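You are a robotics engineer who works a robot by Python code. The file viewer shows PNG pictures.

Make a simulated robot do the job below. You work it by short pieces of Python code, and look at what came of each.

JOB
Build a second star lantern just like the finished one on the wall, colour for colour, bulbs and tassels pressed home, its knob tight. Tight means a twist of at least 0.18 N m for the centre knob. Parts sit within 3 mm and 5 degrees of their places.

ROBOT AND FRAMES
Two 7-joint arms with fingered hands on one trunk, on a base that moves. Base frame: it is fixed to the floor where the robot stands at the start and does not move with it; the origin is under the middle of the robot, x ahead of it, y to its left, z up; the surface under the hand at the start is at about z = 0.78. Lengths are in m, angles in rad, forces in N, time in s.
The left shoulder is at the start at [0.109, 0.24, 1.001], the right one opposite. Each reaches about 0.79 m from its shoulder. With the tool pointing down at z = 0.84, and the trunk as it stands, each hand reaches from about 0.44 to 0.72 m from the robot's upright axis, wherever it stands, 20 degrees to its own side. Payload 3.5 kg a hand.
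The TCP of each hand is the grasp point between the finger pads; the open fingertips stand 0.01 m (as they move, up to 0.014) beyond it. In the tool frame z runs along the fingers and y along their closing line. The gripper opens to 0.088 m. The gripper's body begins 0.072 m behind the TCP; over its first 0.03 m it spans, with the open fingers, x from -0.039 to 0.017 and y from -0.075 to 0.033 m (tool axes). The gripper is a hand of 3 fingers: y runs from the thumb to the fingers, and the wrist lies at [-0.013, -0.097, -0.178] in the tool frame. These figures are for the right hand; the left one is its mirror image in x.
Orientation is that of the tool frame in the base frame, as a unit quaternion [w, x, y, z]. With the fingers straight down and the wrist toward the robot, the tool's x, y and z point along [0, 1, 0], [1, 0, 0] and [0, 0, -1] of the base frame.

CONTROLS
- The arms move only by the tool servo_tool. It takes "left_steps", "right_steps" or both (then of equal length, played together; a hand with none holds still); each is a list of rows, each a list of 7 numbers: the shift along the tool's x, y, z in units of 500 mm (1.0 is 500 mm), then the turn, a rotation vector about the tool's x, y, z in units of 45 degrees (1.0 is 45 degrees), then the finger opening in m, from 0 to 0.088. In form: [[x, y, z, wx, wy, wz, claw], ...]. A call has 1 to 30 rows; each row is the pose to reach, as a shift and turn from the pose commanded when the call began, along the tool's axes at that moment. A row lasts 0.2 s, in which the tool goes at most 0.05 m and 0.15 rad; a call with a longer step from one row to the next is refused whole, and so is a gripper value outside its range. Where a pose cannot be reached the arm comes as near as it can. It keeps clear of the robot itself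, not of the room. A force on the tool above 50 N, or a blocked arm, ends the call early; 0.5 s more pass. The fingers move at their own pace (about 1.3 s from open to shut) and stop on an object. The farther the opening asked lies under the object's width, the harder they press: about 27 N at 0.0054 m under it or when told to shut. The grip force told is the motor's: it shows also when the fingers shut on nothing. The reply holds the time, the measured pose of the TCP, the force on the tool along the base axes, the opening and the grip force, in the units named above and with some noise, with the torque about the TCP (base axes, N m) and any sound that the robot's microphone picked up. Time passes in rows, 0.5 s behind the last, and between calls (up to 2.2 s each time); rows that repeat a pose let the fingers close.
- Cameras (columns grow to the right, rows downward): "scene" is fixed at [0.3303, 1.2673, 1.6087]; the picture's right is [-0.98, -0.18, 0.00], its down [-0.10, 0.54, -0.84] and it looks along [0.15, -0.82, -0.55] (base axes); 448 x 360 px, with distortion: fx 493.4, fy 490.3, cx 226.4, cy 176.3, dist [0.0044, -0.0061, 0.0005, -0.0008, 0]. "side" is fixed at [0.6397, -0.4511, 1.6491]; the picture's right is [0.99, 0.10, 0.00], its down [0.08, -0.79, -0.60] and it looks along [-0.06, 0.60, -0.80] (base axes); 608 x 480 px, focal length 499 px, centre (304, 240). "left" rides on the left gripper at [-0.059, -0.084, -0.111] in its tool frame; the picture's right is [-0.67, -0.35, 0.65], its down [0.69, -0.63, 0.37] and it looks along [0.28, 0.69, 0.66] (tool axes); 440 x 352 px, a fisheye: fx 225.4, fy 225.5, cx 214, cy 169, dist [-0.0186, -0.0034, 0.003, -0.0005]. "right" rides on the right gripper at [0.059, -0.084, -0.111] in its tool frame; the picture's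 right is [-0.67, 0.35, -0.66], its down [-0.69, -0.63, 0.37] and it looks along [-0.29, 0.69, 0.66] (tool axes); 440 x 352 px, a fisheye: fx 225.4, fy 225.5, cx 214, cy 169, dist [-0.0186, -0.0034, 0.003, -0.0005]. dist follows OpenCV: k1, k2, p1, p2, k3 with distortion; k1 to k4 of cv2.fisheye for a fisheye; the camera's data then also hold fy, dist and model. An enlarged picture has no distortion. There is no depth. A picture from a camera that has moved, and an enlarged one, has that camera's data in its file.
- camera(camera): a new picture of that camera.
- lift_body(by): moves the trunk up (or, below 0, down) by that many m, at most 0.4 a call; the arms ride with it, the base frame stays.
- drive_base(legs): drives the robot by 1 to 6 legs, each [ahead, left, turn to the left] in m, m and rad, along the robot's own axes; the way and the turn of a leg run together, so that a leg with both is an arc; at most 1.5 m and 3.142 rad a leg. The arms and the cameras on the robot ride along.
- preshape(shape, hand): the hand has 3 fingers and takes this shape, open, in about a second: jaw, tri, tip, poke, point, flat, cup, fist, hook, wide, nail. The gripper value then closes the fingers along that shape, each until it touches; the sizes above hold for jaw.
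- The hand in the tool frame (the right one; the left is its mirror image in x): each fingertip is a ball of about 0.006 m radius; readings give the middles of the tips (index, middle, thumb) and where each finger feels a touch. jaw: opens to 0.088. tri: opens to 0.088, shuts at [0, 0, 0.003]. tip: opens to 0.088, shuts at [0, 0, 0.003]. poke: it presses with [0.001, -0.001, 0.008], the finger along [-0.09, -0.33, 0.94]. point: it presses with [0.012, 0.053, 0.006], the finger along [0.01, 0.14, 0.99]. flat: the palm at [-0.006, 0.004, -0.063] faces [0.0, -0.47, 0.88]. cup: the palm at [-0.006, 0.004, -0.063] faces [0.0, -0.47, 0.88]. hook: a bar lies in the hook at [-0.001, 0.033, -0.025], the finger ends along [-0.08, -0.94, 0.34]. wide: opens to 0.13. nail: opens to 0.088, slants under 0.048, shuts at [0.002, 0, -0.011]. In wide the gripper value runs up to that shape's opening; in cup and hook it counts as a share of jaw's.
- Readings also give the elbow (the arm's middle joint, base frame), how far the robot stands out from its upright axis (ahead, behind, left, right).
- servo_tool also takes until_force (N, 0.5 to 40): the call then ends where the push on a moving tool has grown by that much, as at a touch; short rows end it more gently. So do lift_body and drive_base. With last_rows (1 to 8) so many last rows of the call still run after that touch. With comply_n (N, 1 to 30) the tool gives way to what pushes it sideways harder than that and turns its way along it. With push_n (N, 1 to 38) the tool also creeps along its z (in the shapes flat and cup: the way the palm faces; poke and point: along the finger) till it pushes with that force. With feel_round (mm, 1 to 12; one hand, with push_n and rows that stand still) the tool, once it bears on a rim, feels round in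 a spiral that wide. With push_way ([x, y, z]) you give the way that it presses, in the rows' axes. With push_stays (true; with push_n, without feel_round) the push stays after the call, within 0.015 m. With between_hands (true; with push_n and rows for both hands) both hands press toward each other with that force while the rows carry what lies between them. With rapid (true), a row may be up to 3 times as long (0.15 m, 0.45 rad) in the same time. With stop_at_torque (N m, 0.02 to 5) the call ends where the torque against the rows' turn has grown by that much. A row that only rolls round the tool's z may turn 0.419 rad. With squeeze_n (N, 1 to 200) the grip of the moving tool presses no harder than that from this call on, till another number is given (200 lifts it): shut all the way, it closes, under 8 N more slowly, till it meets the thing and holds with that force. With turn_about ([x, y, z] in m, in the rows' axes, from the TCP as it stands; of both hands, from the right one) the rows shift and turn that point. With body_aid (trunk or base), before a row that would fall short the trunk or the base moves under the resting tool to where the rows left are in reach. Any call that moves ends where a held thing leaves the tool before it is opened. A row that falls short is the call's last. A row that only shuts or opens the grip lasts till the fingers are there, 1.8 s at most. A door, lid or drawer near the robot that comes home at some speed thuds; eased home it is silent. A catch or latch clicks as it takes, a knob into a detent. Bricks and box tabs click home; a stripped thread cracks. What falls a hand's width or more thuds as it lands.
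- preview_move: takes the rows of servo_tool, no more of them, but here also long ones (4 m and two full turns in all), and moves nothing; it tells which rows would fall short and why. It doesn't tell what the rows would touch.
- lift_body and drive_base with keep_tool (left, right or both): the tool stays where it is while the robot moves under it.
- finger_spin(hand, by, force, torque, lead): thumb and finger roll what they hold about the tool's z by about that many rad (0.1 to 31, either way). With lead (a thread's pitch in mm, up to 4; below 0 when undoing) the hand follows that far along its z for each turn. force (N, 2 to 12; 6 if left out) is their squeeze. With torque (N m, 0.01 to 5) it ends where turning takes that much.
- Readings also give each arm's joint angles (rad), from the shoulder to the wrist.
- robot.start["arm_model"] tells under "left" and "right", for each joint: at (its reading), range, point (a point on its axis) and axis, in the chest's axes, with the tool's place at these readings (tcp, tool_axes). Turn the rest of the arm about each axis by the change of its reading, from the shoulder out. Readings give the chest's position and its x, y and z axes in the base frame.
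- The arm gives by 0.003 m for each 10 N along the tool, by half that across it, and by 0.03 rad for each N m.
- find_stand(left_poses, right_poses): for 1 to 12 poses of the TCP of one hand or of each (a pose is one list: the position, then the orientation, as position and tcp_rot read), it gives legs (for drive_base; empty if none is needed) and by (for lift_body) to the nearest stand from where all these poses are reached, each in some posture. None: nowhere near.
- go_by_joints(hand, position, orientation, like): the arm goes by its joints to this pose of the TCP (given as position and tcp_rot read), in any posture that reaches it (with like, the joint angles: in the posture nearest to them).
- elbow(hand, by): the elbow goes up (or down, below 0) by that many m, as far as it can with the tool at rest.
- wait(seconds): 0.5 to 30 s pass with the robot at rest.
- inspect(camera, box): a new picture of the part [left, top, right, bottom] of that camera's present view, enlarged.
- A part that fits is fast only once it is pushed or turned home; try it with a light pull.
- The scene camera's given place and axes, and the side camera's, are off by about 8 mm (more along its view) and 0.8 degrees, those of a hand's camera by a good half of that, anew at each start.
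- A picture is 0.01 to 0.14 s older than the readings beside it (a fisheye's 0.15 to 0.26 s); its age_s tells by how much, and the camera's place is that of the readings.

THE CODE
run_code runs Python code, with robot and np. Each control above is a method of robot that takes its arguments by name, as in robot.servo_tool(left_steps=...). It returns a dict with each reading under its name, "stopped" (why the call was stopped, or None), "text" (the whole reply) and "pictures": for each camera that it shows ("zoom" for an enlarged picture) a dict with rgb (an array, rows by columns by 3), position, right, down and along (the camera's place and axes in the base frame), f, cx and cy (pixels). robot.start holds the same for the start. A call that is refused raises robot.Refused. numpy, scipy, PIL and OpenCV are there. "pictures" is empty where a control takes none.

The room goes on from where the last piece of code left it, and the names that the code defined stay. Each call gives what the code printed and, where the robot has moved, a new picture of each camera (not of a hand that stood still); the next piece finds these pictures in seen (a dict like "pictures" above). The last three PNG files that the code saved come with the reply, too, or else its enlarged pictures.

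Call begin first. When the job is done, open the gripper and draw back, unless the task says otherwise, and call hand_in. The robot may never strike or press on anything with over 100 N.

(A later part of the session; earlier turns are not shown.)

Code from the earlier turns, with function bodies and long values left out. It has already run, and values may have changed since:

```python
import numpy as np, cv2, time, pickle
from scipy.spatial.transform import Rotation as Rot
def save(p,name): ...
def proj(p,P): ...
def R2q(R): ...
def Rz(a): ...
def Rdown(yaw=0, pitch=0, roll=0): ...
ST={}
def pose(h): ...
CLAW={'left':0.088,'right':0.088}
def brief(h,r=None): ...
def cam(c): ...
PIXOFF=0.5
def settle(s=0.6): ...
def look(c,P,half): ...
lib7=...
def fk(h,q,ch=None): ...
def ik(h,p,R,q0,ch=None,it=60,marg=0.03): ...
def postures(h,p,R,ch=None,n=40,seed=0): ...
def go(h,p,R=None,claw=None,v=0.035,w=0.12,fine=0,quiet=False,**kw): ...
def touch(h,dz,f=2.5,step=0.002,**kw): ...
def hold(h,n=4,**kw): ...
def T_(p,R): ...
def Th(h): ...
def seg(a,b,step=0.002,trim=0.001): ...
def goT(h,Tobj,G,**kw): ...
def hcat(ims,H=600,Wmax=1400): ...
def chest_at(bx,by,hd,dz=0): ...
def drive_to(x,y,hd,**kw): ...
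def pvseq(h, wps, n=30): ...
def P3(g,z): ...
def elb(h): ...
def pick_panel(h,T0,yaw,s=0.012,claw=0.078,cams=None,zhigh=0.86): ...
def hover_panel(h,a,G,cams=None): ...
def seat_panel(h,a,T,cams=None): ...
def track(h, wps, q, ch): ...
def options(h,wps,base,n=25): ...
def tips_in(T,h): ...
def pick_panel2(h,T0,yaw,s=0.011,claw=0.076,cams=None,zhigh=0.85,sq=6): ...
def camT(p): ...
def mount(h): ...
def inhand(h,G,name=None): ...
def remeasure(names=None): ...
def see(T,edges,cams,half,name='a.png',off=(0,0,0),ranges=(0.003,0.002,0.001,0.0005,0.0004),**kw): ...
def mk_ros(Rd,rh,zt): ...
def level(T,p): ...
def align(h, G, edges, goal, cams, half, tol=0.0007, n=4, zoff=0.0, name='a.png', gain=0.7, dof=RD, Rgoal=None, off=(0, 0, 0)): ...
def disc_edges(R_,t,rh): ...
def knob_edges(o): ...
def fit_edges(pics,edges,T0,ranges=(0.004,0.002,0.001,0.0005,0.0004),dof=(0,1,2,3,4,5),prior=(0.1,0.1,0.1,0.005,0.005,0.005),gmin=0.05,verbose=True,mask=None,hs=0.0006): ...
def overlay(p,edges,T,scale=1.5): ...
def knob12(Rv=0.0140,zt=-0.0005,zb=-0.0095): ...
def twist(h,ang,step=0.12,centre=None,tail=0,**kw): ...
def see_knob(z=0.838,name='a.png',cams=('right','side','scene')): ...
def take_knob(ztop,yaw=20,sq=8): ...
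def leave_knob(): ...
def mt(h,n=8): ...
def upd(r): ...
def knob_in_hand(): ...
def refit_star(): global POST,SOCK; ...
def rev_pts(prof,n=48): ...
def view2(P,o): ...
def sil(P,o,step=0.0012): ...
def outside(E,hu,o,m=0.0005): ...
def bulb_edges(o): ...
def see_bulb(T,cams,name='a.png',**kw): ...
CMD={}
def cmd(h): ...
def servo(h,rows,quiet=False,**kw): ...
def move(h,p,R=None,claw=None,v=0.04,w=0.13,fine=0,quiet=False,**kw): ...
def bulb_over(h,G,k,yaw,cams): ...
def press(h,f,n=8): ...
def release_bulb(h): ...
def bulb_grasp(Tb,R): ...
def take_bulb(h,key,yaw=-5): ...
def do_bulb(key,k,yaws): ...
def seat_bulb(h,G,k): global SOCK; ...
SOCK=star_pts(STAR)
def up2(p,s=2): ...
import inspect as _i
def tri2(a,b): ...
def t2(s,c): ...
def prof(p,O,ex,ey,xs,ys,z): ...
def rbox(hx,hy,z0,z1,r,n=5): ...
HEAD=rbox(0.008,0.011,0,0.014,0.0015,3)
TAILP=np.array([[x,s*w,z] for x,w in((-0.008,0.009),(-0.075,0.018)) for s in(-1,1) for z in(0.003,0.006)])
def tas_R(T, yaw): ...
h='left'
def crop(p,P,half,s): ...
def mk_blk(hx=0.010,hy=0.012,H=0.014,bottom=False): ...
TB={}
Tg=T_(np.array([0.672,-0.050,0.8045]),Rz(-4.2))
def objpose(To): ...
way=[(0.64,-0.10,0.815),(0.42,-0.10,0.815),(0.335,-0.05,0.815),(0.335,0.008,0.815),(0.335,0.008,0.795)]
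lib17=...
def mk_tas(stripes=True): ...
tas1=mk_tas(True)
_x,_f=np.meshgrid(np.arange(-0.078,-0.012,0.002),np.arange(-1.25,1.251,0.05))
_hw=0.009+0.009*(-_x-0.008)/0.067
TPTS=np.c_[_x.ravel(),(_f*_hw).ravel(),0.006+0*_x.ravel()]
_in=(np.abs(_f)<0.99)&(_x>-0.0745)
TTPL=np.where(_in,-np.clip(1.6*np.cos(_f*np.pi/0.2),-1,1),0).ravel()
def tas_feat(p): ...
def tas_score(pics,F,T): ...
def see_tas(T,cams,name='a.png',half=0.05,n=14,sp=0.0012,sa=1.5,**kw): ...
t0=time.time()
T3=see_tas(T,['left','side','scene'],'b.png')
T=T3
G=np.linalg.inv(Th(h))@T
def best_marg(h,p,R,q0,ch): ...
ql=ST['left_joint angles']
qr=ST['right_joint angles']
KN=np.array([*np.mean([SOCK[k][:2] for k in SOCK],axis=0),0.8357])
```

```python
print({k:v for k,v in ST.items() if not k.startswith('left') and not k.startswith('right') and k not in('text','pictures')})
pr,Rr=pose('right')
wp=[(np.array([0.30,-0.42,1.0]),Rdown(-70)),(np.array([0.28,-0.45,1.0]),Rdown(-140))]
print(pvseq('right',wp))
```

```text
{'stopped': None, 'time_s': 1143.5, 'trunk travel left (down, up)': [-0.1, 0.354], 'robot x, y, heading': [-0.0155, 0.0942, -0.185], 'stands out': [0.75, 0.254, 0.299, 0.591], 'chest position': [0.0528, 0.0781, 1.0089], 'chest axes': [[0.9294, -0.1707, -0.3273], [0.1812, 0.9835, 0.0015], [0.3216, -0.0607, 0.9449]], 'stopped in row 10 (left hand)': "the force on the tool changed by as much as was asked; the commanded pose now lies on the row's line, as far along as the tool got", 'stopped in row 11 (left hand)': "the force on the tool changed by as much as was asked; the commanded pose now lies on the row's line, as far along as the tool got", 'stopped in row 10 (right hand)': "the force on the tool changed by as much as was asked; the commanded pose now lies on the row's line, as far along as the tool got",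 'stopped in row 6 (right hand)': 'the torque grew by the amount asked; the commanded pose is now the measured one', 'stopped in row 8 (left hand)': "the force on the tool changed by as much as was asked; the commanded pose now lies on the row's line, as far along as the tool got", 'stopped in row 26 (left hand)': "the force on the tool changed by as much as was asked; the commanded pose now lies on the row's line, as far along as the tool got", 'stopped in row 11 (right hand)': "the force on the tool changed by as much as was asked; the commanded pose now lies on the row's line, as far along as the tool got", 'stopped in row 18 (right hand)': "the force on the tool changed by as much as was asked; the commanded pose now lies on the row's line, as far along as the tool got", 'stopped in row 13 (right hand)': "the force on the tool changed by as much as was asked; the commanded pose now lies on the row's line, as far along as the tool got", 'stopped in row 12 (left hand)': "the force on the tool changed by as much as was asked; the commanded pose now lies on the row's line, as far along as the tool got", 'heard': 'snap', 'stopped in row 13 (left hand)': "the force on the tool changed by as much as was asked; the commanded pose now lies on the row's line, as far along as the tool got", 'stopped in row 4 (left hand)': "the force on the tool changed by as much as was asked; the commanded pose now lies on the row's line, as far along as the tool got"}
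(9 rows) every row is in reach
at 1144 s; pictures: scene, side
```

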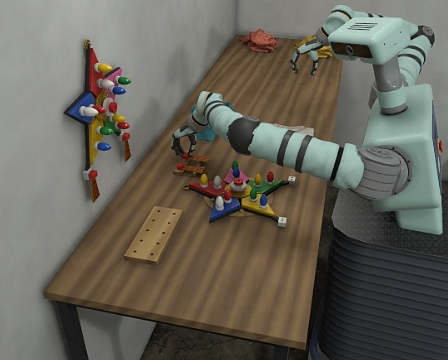

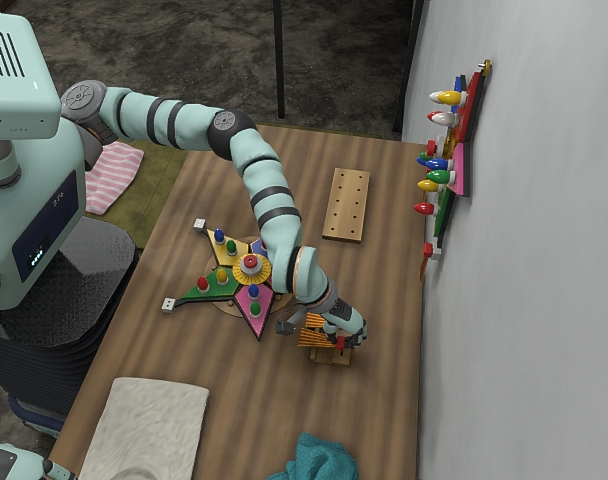

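```python
goT(h,T_(np.array([0.670,-0.055,0.820]),Rz(-4.2)),G,v=0.008,quiet=True)
goT(h,T_(np.array([0.61,-0.11,0.820]),Rz(-4.2)),G,v=0.015,quiet=True)
for p,R in wp: go('right',p,R,quiet=True)
elb('right'); settle()
c=cam('right'); save(cv2.resize(c['rgb'],None,fx=2.5,fy=2.5,interpolation=cv2.INTER_CUBIC),'a.png')
pts=np.array([[x,y,0] for x in (-0.27,-0.45) for y in (-0.3,-0.15,0,0.15,0.3)])
try: print(proj(c,pts).round()*2.5)
except Exception as e: print(e)
```

```text
elbow [0.0553, -0.3967, 1.1917] q [0.384, 2.281, 0.038, 1.834, -2.388, 2.712, -1.766]
[[427.5 650. ]
 [447.5 710. ]
 [467.5 767.5]
 [487.5 820. ]
 [507.5 867.5]
 [487.5 627.5]
 [505.  685. ]
 [525.  737.5]
 [542.5 787.5]
 [557.5 832.5]]
at 1153 s; pictures: scene, right, left, side, a.png
```

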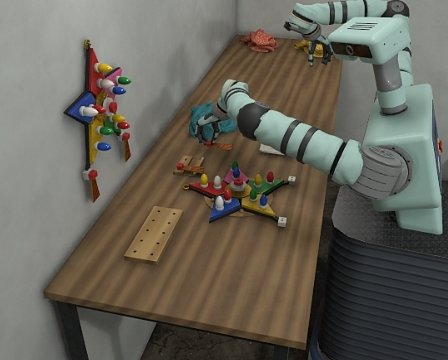

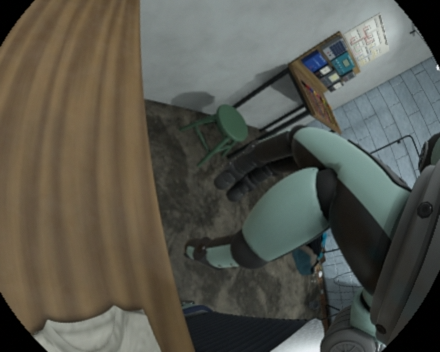

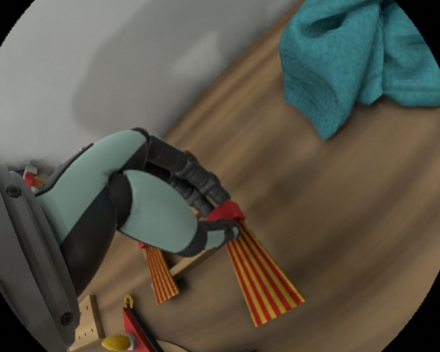

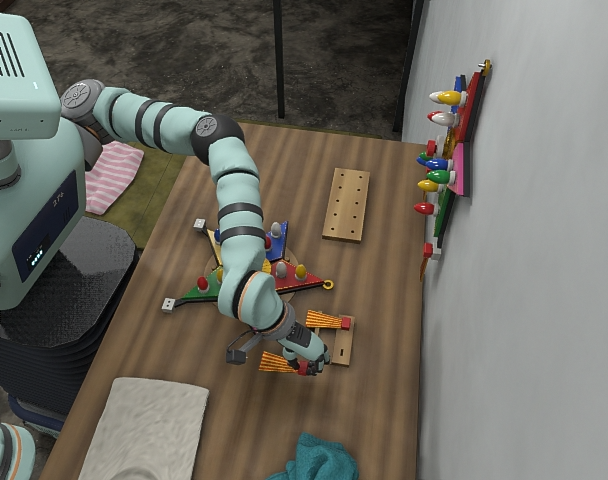

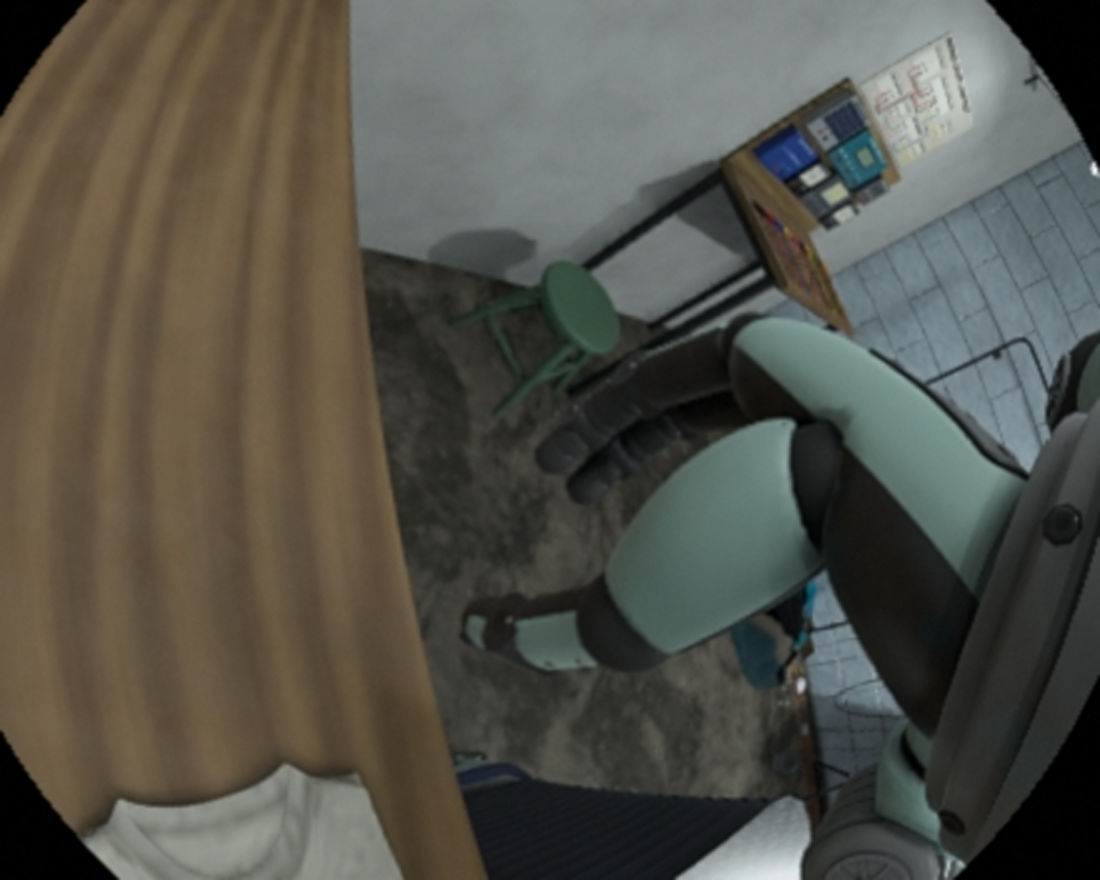

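```python
go('right',np.array([0.30,-0.42,1.0]),Rdown(-70),quiet=True); go('right',np.array([0.36,-0.37,1.0]),Rdown(5),quiet=True); elb('right')
goT(h,T_(np.array([0.60,-0.12,0.828]),Rz(-4.2)),G,v=0.015,quiet=True)
drive_to(-0.16,0.12,-10.6); brief('left'); elb('left'); CMD.clear(); settle()
T=see_tas(Th(h)@G,['left','side','scene'],'a.png'); G2=np.linalg.inv(Th(h))@T; print((G2-G).round(4)[:3])
way=[(0.33,-0.05,0.828),(0.325,0.10,0.828),(0.335,0.2136,0.828),(0.35,0.2136,0.815),(0.35,0.2136,0.792)]
print(pvseq(h,[objpose(T_(np.array(w),Rz(-4.2))) for w in way]))
```

```text
Traceback (most recent call last):
  File "code127", line 1, in <module>
    go('right',np.array([0.30,-0.42,1.0]),Rdown(-70),quiet=True); go('right',np.array([0.36,-0.37,1.0]),Rdown(5),quiet=True); elb('right')
                                                                  ~~^^^^^^^^^^^^^^^^^^^^^^^^^^^^^^^^^^^^^^^^^^^^^^^^^^^^^^^^
RuntimeError: right hand would fall short: row 10, 11 (row 10: joint 7 at its end (1 is at the shoulder); short by 0.006 m and 0.14 rad; another posture of the arm reaches the last pose; with body_aid the robot looks for a place from which the rows are in reach)
at 1155 s; pictures: scene, right, side
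```

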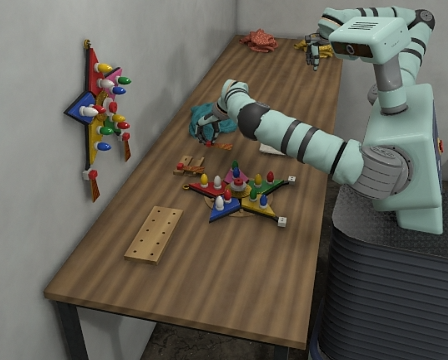

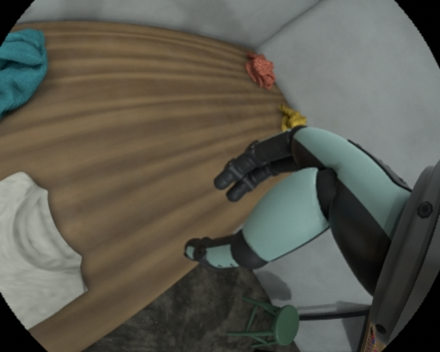

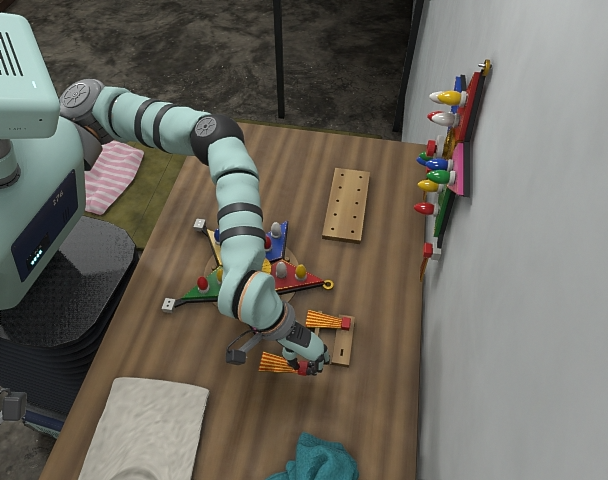

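```python
go('right',np.array([0.38,-0.37,1.0]),Rdown(-25),quiet=True); elb('right')
goT(h,T_(np.array([0.60,-0.12,0.828]),Rz(-4.2)),G,v=0.015,quiet=True)
drive_to(-0.16,0.12,-10.6); brief('left'); elb('left'); CMD.clear(); settle()
T=see_tas(Th(h)@G,['left','side','scene'],'a.png'); G2=np.linalg.inv(Th(h))@T; print((G2-G).round(4)[:3])
way=[(0.33,-0.05,0.828),(0.325,0.10,0.828),(0.335,0.2136,0.828),(0.35,0.2136,0.815),(0.35,0.2136,0.792)]
print(pvseq(h,[objpose(T_(np.array(w),Rz(-4.2))) for w in way]))
```

```text
elbow [0.0125, -0.434, 1.1314] q [1.374, 2.098, -0.649, 2.164, -1.93, 1.51, -2.676]
base [-0.164, 0.1211, -0.182] None
   | left_touch: [[-0.0046, 0.0077, 0.0034], [0.0091, 0.0078, 0.0033], [-0.0015, -0.008, 0.003]]
left p [ 0.4538 -0.0977  0.8451] yaw -4.8 z [-0.062 -0.027 -0.998] F [0.0, 0.3, 0.2] T [0.01, 0.02, -0.02] w 0.0119 g 14.3 stop: None
  elbow [0.2818, 0.1999, 1.0752] q [2.138, 0.321, -1.623, 1.112, 1.747, -1.452, 1.876]
  fit inliers [0.84 0.77 0.75] p [ 0.4545 -0.0962  0.8294] yaw -3.28 tilt(x,y of z-axis deg) [-0.32 -0.33] camoff [-0.1  0.2 -0.2]
   stripe score 0.63
[[ 0.0129 -0.0004 -0.0046 -0.0008]
 [-0.0005 -0.0133 -0.0044  0.0008]
 [-0.0049 -0.0037  0.0004 -0.0012]]
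(10 rows) every row is in reach
at 1160 s; pictures: scene, right, left, side, a.png
```

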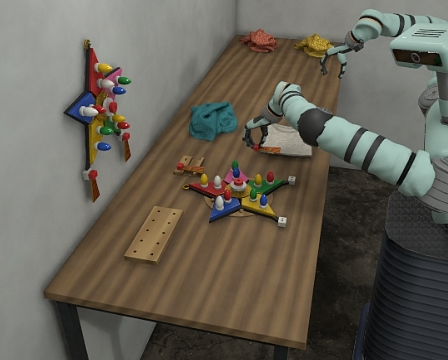

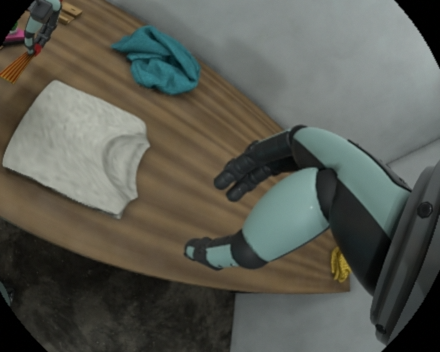

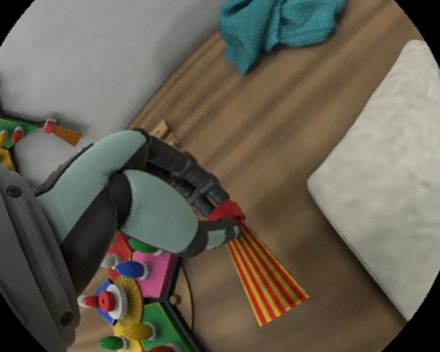

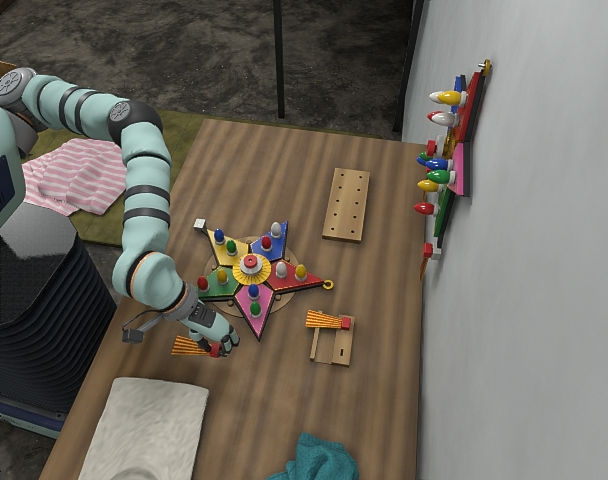

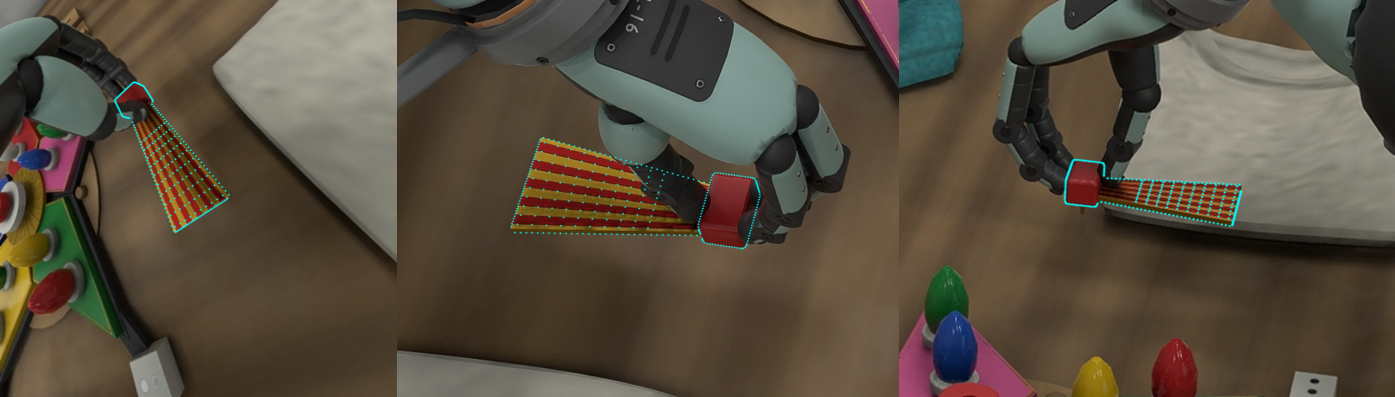

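```python
G=G2
for w in [(0.33,-0.05,0.828),(0.325,0.10,0.828),(0.335,0.2136,0.828)]:
    goT(h,T_(np.array(w),Rz(-4.2)),G,v=0.02,quiet=True)
def hov(k,dz): 
    X=TB[k].copy(); X[2,3]+=dz; return X
goT(h,hov('L',0.013),G,v=0.005,quiet=True); elb(h); hold(h,2,quiet=True); settle()
cams=['left','side','scene']
T=see_tas(Th(h)@G,cams,'a.png'); G=np.linalg.inv(Th(h))@T
print((T[:3,3]-TB['L'][:3,3])*1000)
zc=look('scene',TB['L'][:3,3]+[0,0,0.008],0.03); save(crop(zc,TB['L'][:3,3]+[0,0,0.008],0.025,800),'b.png')
```

```text
elbow [0.2271, 0.5115, 1.1103] q [2.086, 1.417, -1.784, 2.416, 1.417, -1.382, 2.107]
  fit inliers [0.6  0.74 0.57] p [0.3491 0.2142 0.8097] yaw -5.01 tilt(x,y of z-axis deg) [0.13 1.45] camoff [-0.2  1.  -1.4]
   stripe score 0.66
[-1.1746  0.6487 11.8862]
at 1169 s; pictures: scene, left, side, a.png, b.png
```

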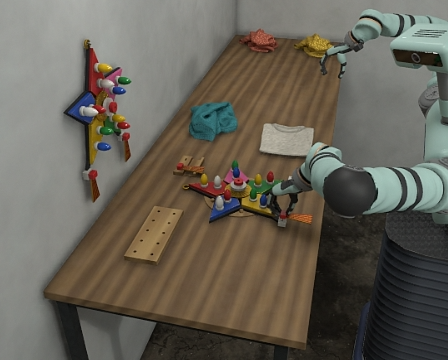

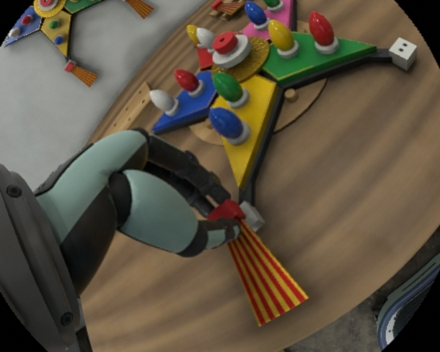

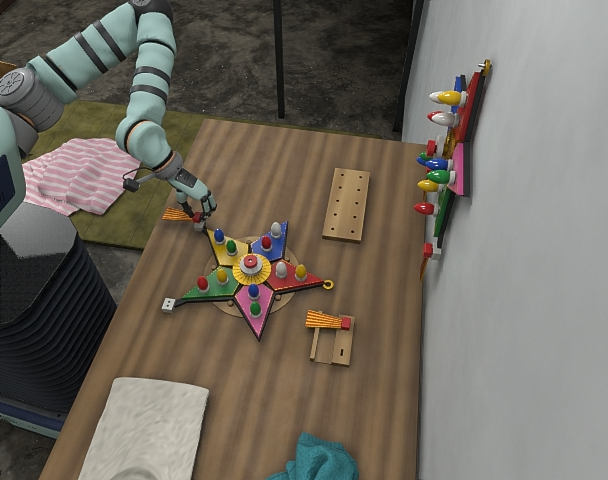

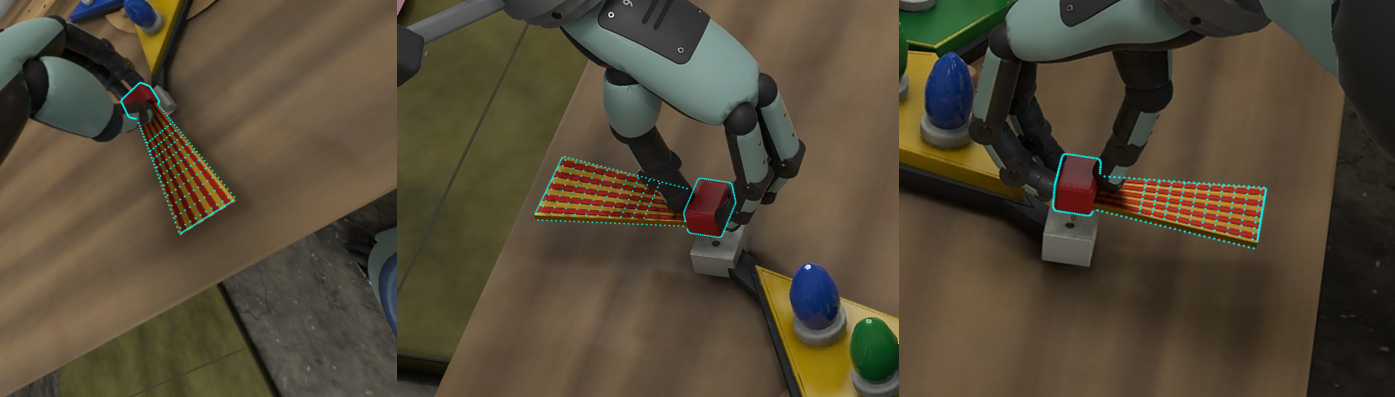

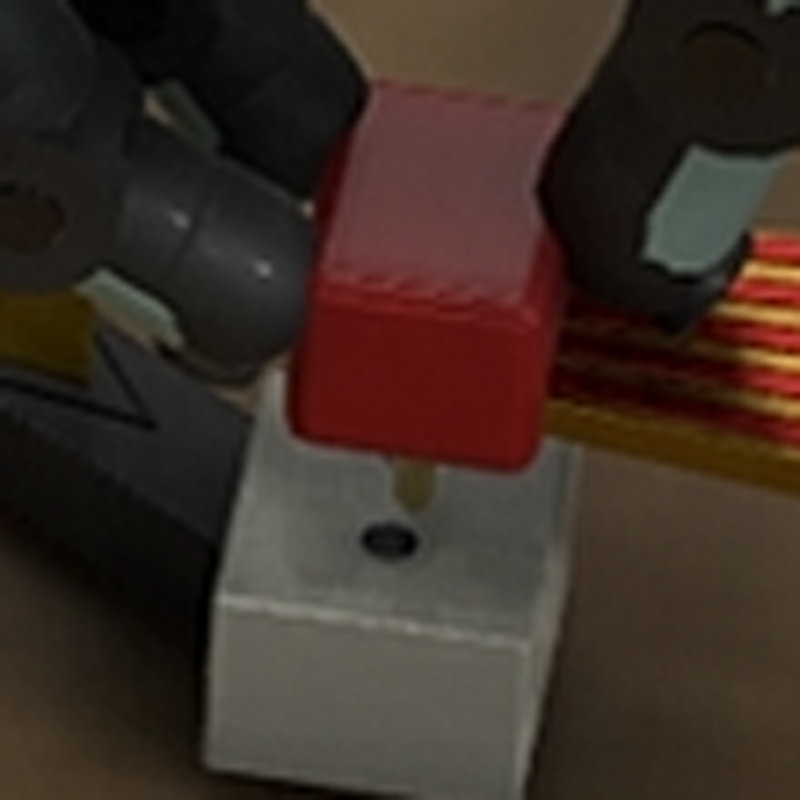

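```python
def tas_err(T,k,dz=0):
    B=TB[k]; tipP=T[:3,3]-T[:3,2]*0.008; e=(tipP-B[:3,3])*1000; rv=np.degrees(Rot.from_matrix(T[:3,:3]@B[:3,:3].T).as_rotvec())
    print('   pin tips vs holes mm',e.round(2),'rot deg',rv.round(2)); return e,rv
def tas_align(h,T,k,dz=0.0102,n=5):
    for i in range(n):
        e,rv=tas_err(T,k)
        if np.linalg.norm(e[:2])<0.45 and np.abs(rv).max()<1.2 and e[2]<3.5: break
        goal=hov(k,dz); p,R=cmd(h)
        dR=Rot.from_rotvec(-np.radians(rv)*0.7).as_matrix(); d=(goal[:3,3]-T[:3,3])*0.75
        Tp=T.copy(); Tp[:3,:3]=dR@T[:3,:3]; Tp[:3,3]+=d
        go(h,T[:3,3]+d+dR@(p-T[:3,3]),dR@R,v=0.001,w=0.02,quiet=True); hold(h,2,quiet=True); settle()
        T=see_tas(Tp,cams,'a.png')
    return T
T=tas_align(h,T,'L'); tas_err(T,'L')
zc=look('scene',TB['L'][:3,3]+[0,0,0.008],0.03); save(crop(zc,TB['L'][:3,3]+[0,0,0.008],0.025,800),'b.png')
```

```text
pin tips vs holes mm [-1.19  0.45  3.89] rot deg [-1.45  0.12 -0.81]
  fit inliers [0.63 0.72 0.54] p [0.3495 0.2132 0.8086] yaw -4.65 tilt(x,y of z-axis deg) [0.46 0.48] camoff [-0.2  1.3 -1. ]
   stripe score 0.55
   pin tips vs holes mm [-0.84 -0.41  2.76] rot deg [-0.48  0.46 -0.44]
  fit inliers [0.64 0.73 0.51] p [0.3506 0.2132 0.8082] yaw -3.96 tilt(x,y of z-axis deg) [ 0.05 -0.15] camoff [ 0.7  0.9 -1.1]
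   stripe score 0.65
   pin tips vs holes mm [ 0.32 -0.32  2.38] rot deg [0.15 0.05 0.24]
  fit inliers [0.66 0.75 0.57] p [0.3502 0.2136 0.8081] yaw -3.98 tilt(x,y of z-axis deg) [ 0.07 -0.12] camoff [ 0.6  0.9 -1.2]
   stripe score 0.66
   pin tips vs holes mm [-0.03  0.1   2.3 ] rot deg [0.12 0.07 0.22]
   pin tips vs holes mm [-0.03  0.1   2.3 ] rot deg [0.12 0.07 0.22]
at 1174 s; pictures: scene, side, a.png, b.png
```

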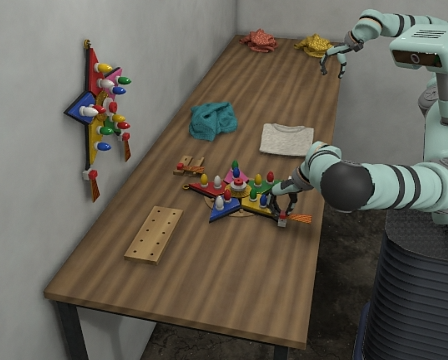

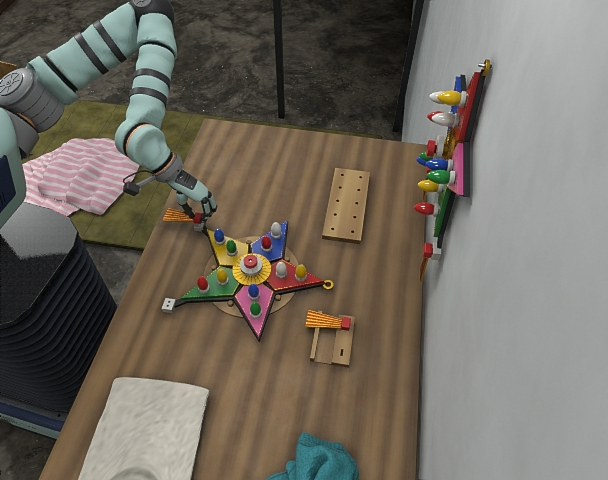

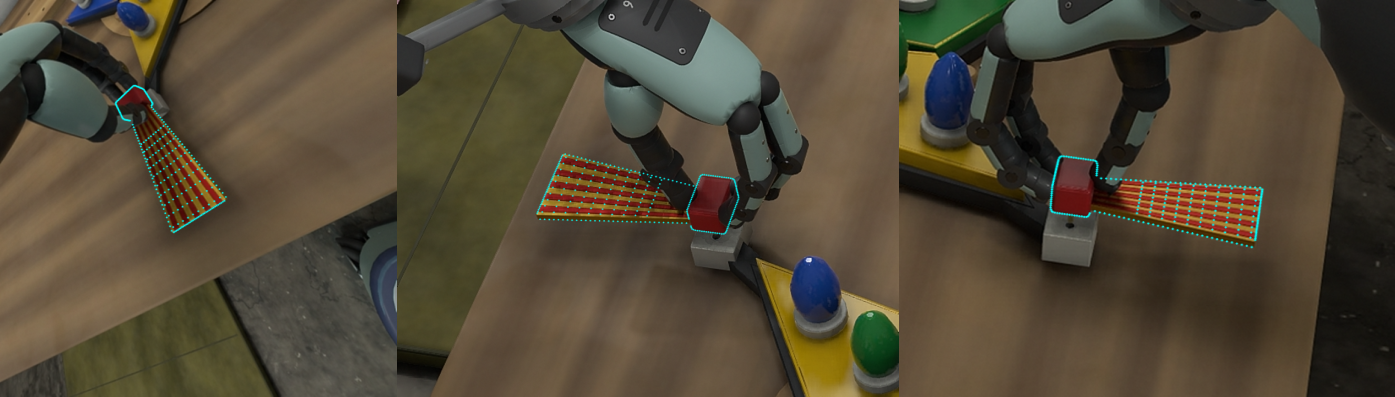

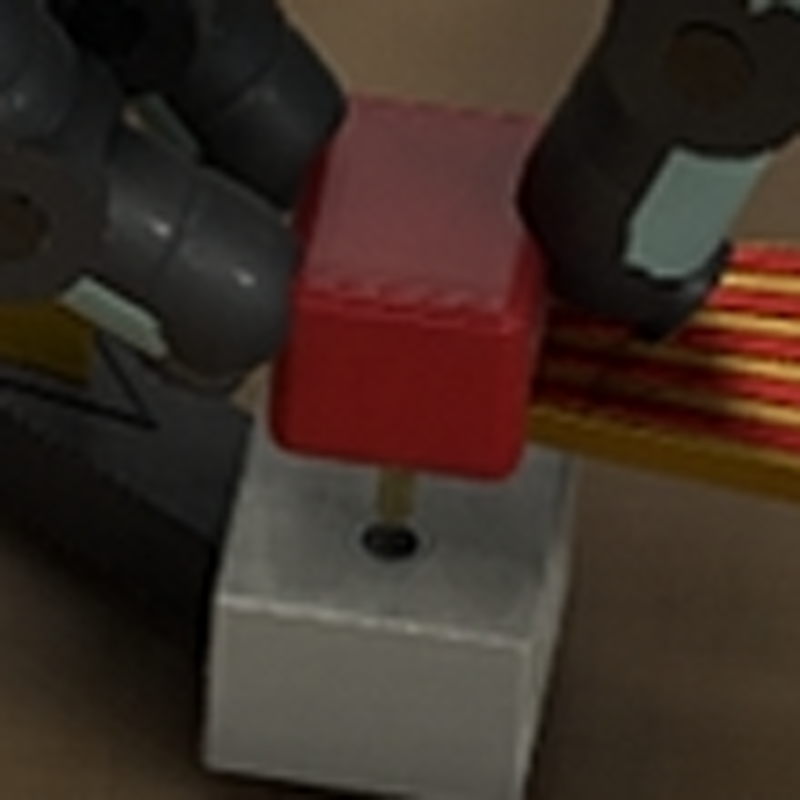

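```python
G=np.linalg.inv(Th(h))@T
def rock(k='Ro'):
    Tb=see_bulb(T_(SOCK[k],np.eye(3)),['side','scene'],None,dof=(3,4,5),ranges=(0.004,0.002,0.001,0.0005,0.0004),verbose=False)
    print('   bulb',k,'offset mm',((Tb[:3,3]-SOCK[k])*1000).round(2)); return Tb
rock()
touch(h,0.010,f=2.0,step=0.0007); hold(h,4,quiet=True); print(ST['left_mean force']); settle()
T=see_tas(Th(h)@G,cams,'a.png'); tas_err(T,'L'); rock()
zc=look('scene',TB['L'][:3,3]+[0,0,0.008],0.03); save(crop(zc,TB['L'][:3,3]+[0,0,0.008],0.025,800),'b.png')
```

```text
bulb Ro offset mm [-0.27  1.   -0.06]
left p [0.3506 0.2124 0.8203] yaw -4.7 z [-0.064 -0.013 -0.998] F [1.8, -1.5, 0.1] T [-0.02, -0.03, -0.04] w 0.0114 g 14.1 stop: stopped in row 10 (left hand): the force on the tool changed by as much as was asked; the commanded pose now lies on the row's line, as far along as the tool got
   touch [[-0.0054, 0.008, 0.0032], [0.01, 0.008, 0.0036], [-0.0003, -0.0087, 0.0015]]
[0.94, -0.53, 0.69]
  fit inliers [0.68 0.76 0.53] p [0.3503 0.2141 0.8052] yaw -3.98 tilt(x,y of z-axis deg) [-0.58  0.22] camoff [ 0.   0.6 -0.7]
   stripe score 0.68
   pin tips vs holes mm [ 0.11  0.53 -0.62] rot deg [-0.22 -0.58  0.22]
   bulb Ro offset mm [-0.29  0.98 -0.09]
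at 1178 s; pictures: scene, left, side, a.png, b.png
```

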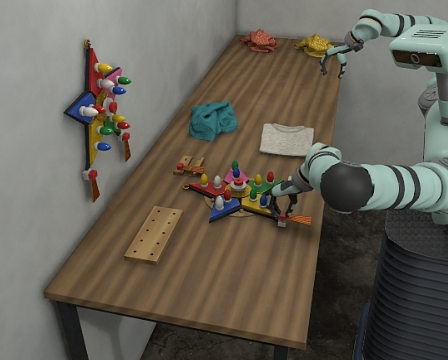

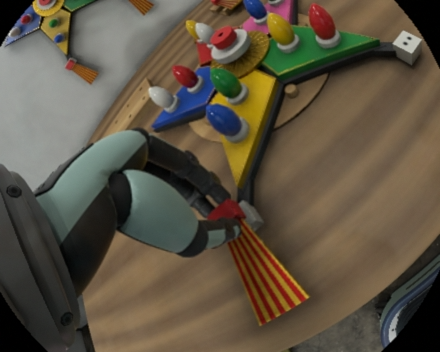

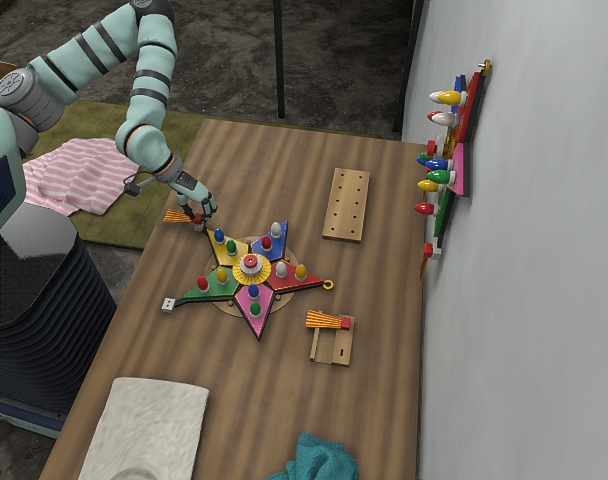

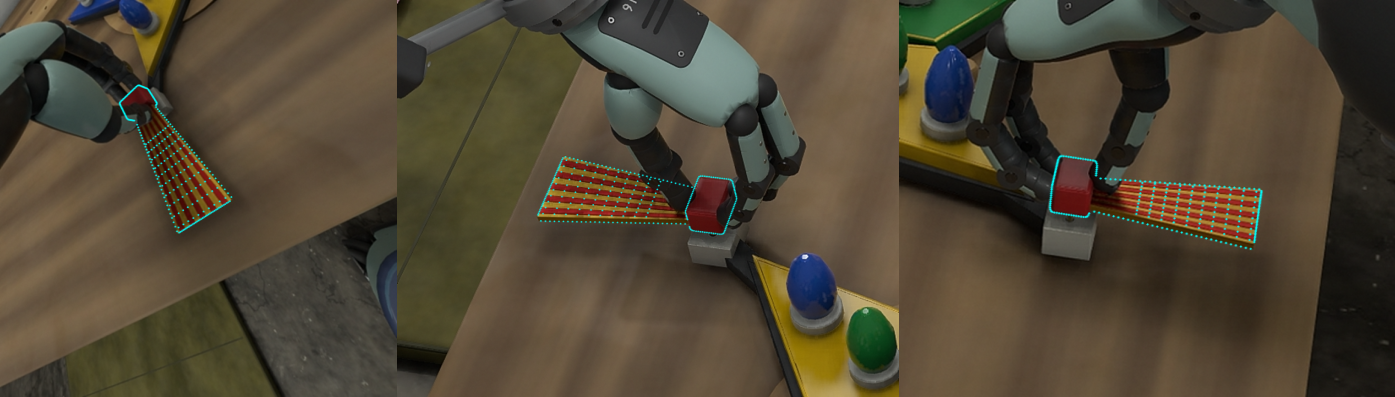

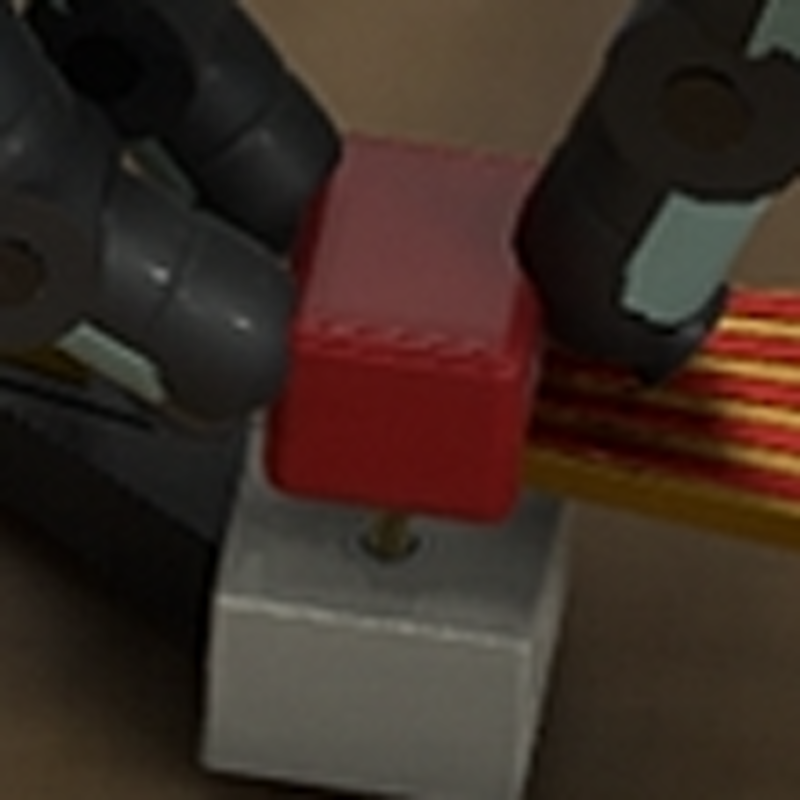

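```python
def pressv(h,f,n=8,d=(0,0,0),**kw):
    p,R=cmd(h); way=(R.T@np.array([0,0,-1.0])); s=R.T@np.array(d,float)/0.5
    rows=[[*map(float,s),0,0,0,float(CLAW[h])] for i in range(n)]
    return servo(h,rows,push_n=f,push_way=[float(x) for x in way],**kw)
print(CLAW)
r=pressv(h,3,8,d=(0.0003,-0.0003,0)); print(r['text'][-600:]); settle()
T=see_tas(Th(h)@G,cams,'a.png'); tas_err(T,'L'); rock()
zc=look('scene',TB['L'][:3,3]+[0,0,0.008],0.03); save(crop(zc,TB['L'][:3,3]+[0,0,0.008],0.025,800),'b.png')
```

```text
{'left': 0.0, 'right': 0.042}
left p [0.35   0.2122 0.8197] yaw -4.7 z [-0.064 -0.01  -0.998] F [0.3, 0.8, 3.4] T [0.0, 0.01, -0.01] w 0.0115 g 14.1 stop: None
   touch [[-0.0055, 0.0081, 0.0031], [0.0101, 0.0079, 0.003], [-0.0011, -0.0088, 0.0026]]
ight_width: 0.0423
right_grasp_force: 0.1
right_shape: jaw
right_fingertips: [[0.0047, 0.0266, 0.0025], [-0.0098, 0.0262, 0.0043], [0.0004, -0.0278, 0.0033]]
right_joint angles: [1.375, 2.1, -0.646, 2.162, -1.934, 1.513, -2.676]
right_elbow: [-0.1302, -0.4063, 1.1336]
left joints allow a turn about the tool's z of: [0.873, -1.396]
trunk travel left (down, up): [-0.099, 0.356]
robot x, y, heading: [-0.1637, 0.1211, -0.182]
stands out: [0.531, 0.264, 0.522, 0.587]
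chest position: [-0.0898, 0.1046, 1.0077]
chest axes: [[0.9283, -0.173, -0.3293], [0.1834, 0.983, 0.0006], [0.3236, -0.0609, 0.9442]]
  fit inliers [0.65 0.78 0.5 ] p [0.3504 0.2141 0.8045] yaw -4.13 tilt(x,y of z-axis deg) [-0.74 -1.74] camoff [ 0.2  0.6 -0.7]
   stripe score 0.67
   pin tips vs holes mm [ 0.28  0.8  -1.35] rot deg [ 1.74 -0.74  0.08]
   bulb Ro offset mm [-0.21  0.86 -0.09]
at 1181 s; pictures: scene, side, a.png, b.png
```

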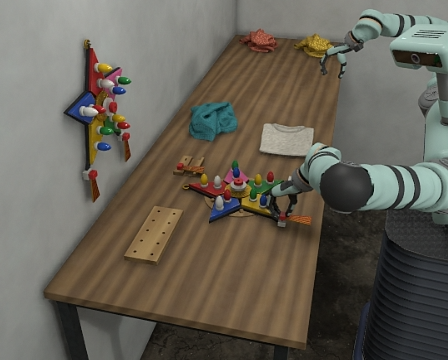

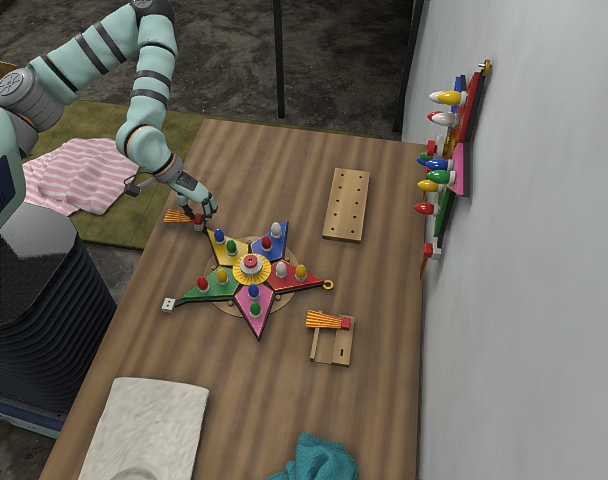

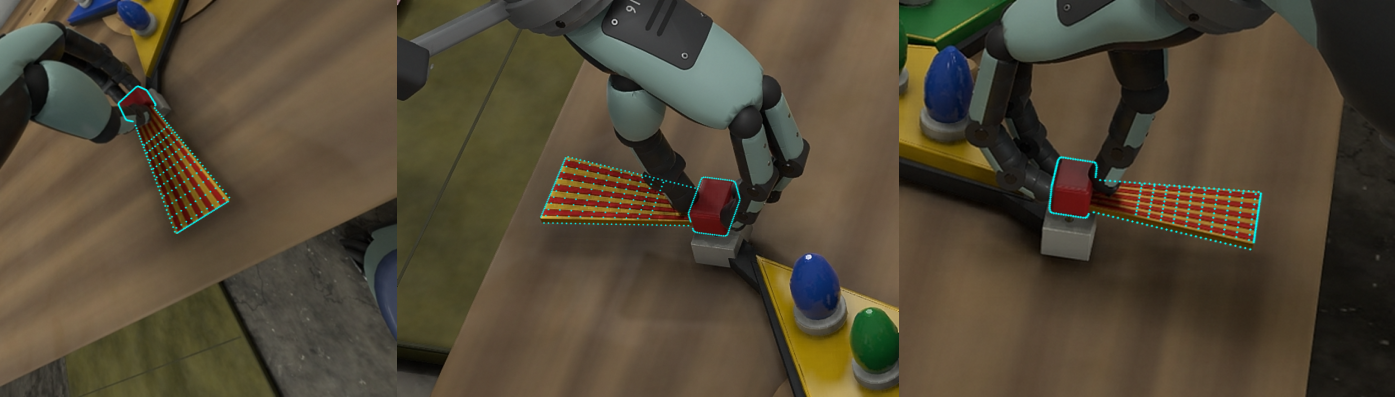

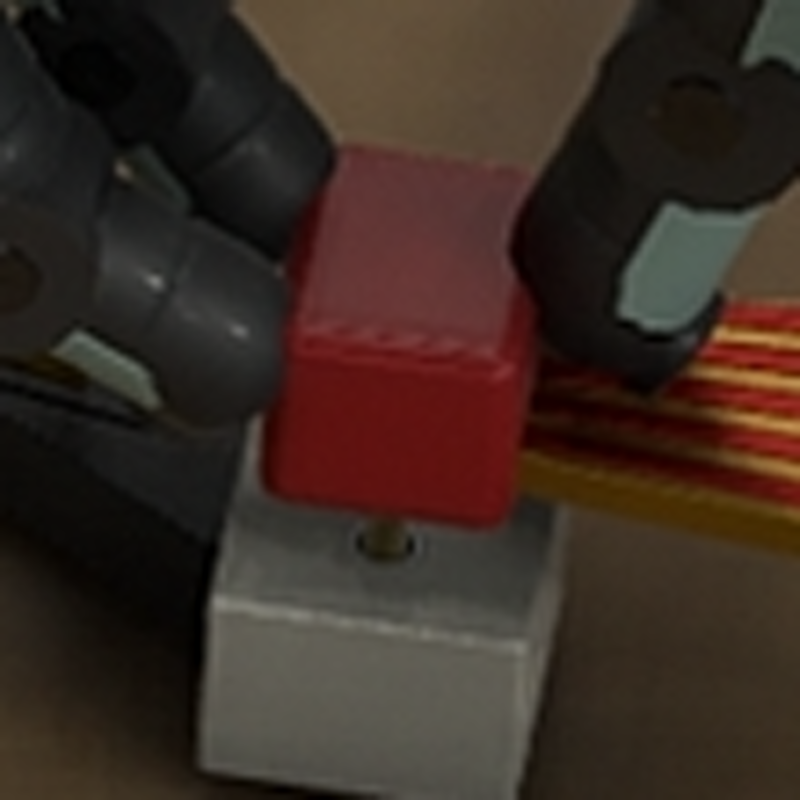

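```python
def blk_front(o):
    E=[]; hx,hy=0.010,0.012
    s=np.sign(o[1])
    E.append(seg([-hx,s*hy,0],[hx,s*hy,0],0.001,0.001)); E.append(seg([-hx,s*hy,-0.0135],[0.003,s*hy,-0.0135],0.001,0.001))
    E.append(seg([-hx,s*hy,0],[-hx,s*hy,-0.0135],0.001,0.001)); E.append(seg([hx,s*hy,0],[hx,s*hy,-0.005],0.001,0.001))
    return np.vstack(E)
def see_blk(k,T0=None):
    B=TB[k] if T0 is None else T0; pics=[look(c,B[:3,3],0.03) for c in('side','scene')]
    Tn,Q=fit_edges(pics,blk_front,B,ranges=(0.002,0.001,0.0005,0.0004),dof=(3,4,5),verbose=False)
    print('   block',k,'offset mm',((Tn[:3,3]-TB[k][:3,3])*1000).round(2),np.round(Q,2)); return Tn
see_blk('L')
G=np.linalg.inv(Th(h))@T
r=pressv(h,6,8); settle()
T=see_tas(Th(h)@G,cams,'a.png'); tas_err(T,'L'); rock(); see_blk('L')
zc=look('scene',TB['L'][:3,3]+[0,0,0.008],0.03); save(crop(zc,TB['L'][:3,3]+[0,0,0.008],0.025,800),'b.png')
```

```text
block L offset mm [ 0.47 -0.13  0.01] [0.75 0.49]
left p [0.351  0.2128 0.8176] yaw -4.7 z [-0.064 -0.013 -0.998] F [-0.7, -0.4, 5.6] T [0.03, 0.0, -0.01] w 0.0117 g 14.4 stop: None
   touch [[-0.0059, 0.008, 0.0029], [0.01, 0.0083, 0.0031], [-0.0013, -0.0085, 0.0035]]
  fit inliers [0.67 0.78 0.53] p [0.3506 0.2142 0.803 ] yaw -4.21 tilt(x,y of z-axis deg) [-1.46 -2.11] camoff [ 0.6  0.8 -0.1]
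   stripe score 0.56
   pin tips vs holes mm [ 0.55  1.02 -2.81] rot deg [ 2.11 -1.46  0.01]
   bulb Ro offset mm [-0.22  0.69 -0.05]
   block L offset mm [ 0.64  0.16 -0.04] [0.73 0.75]
at 1183 s; pictures: scene, side, a.png, b.png
```

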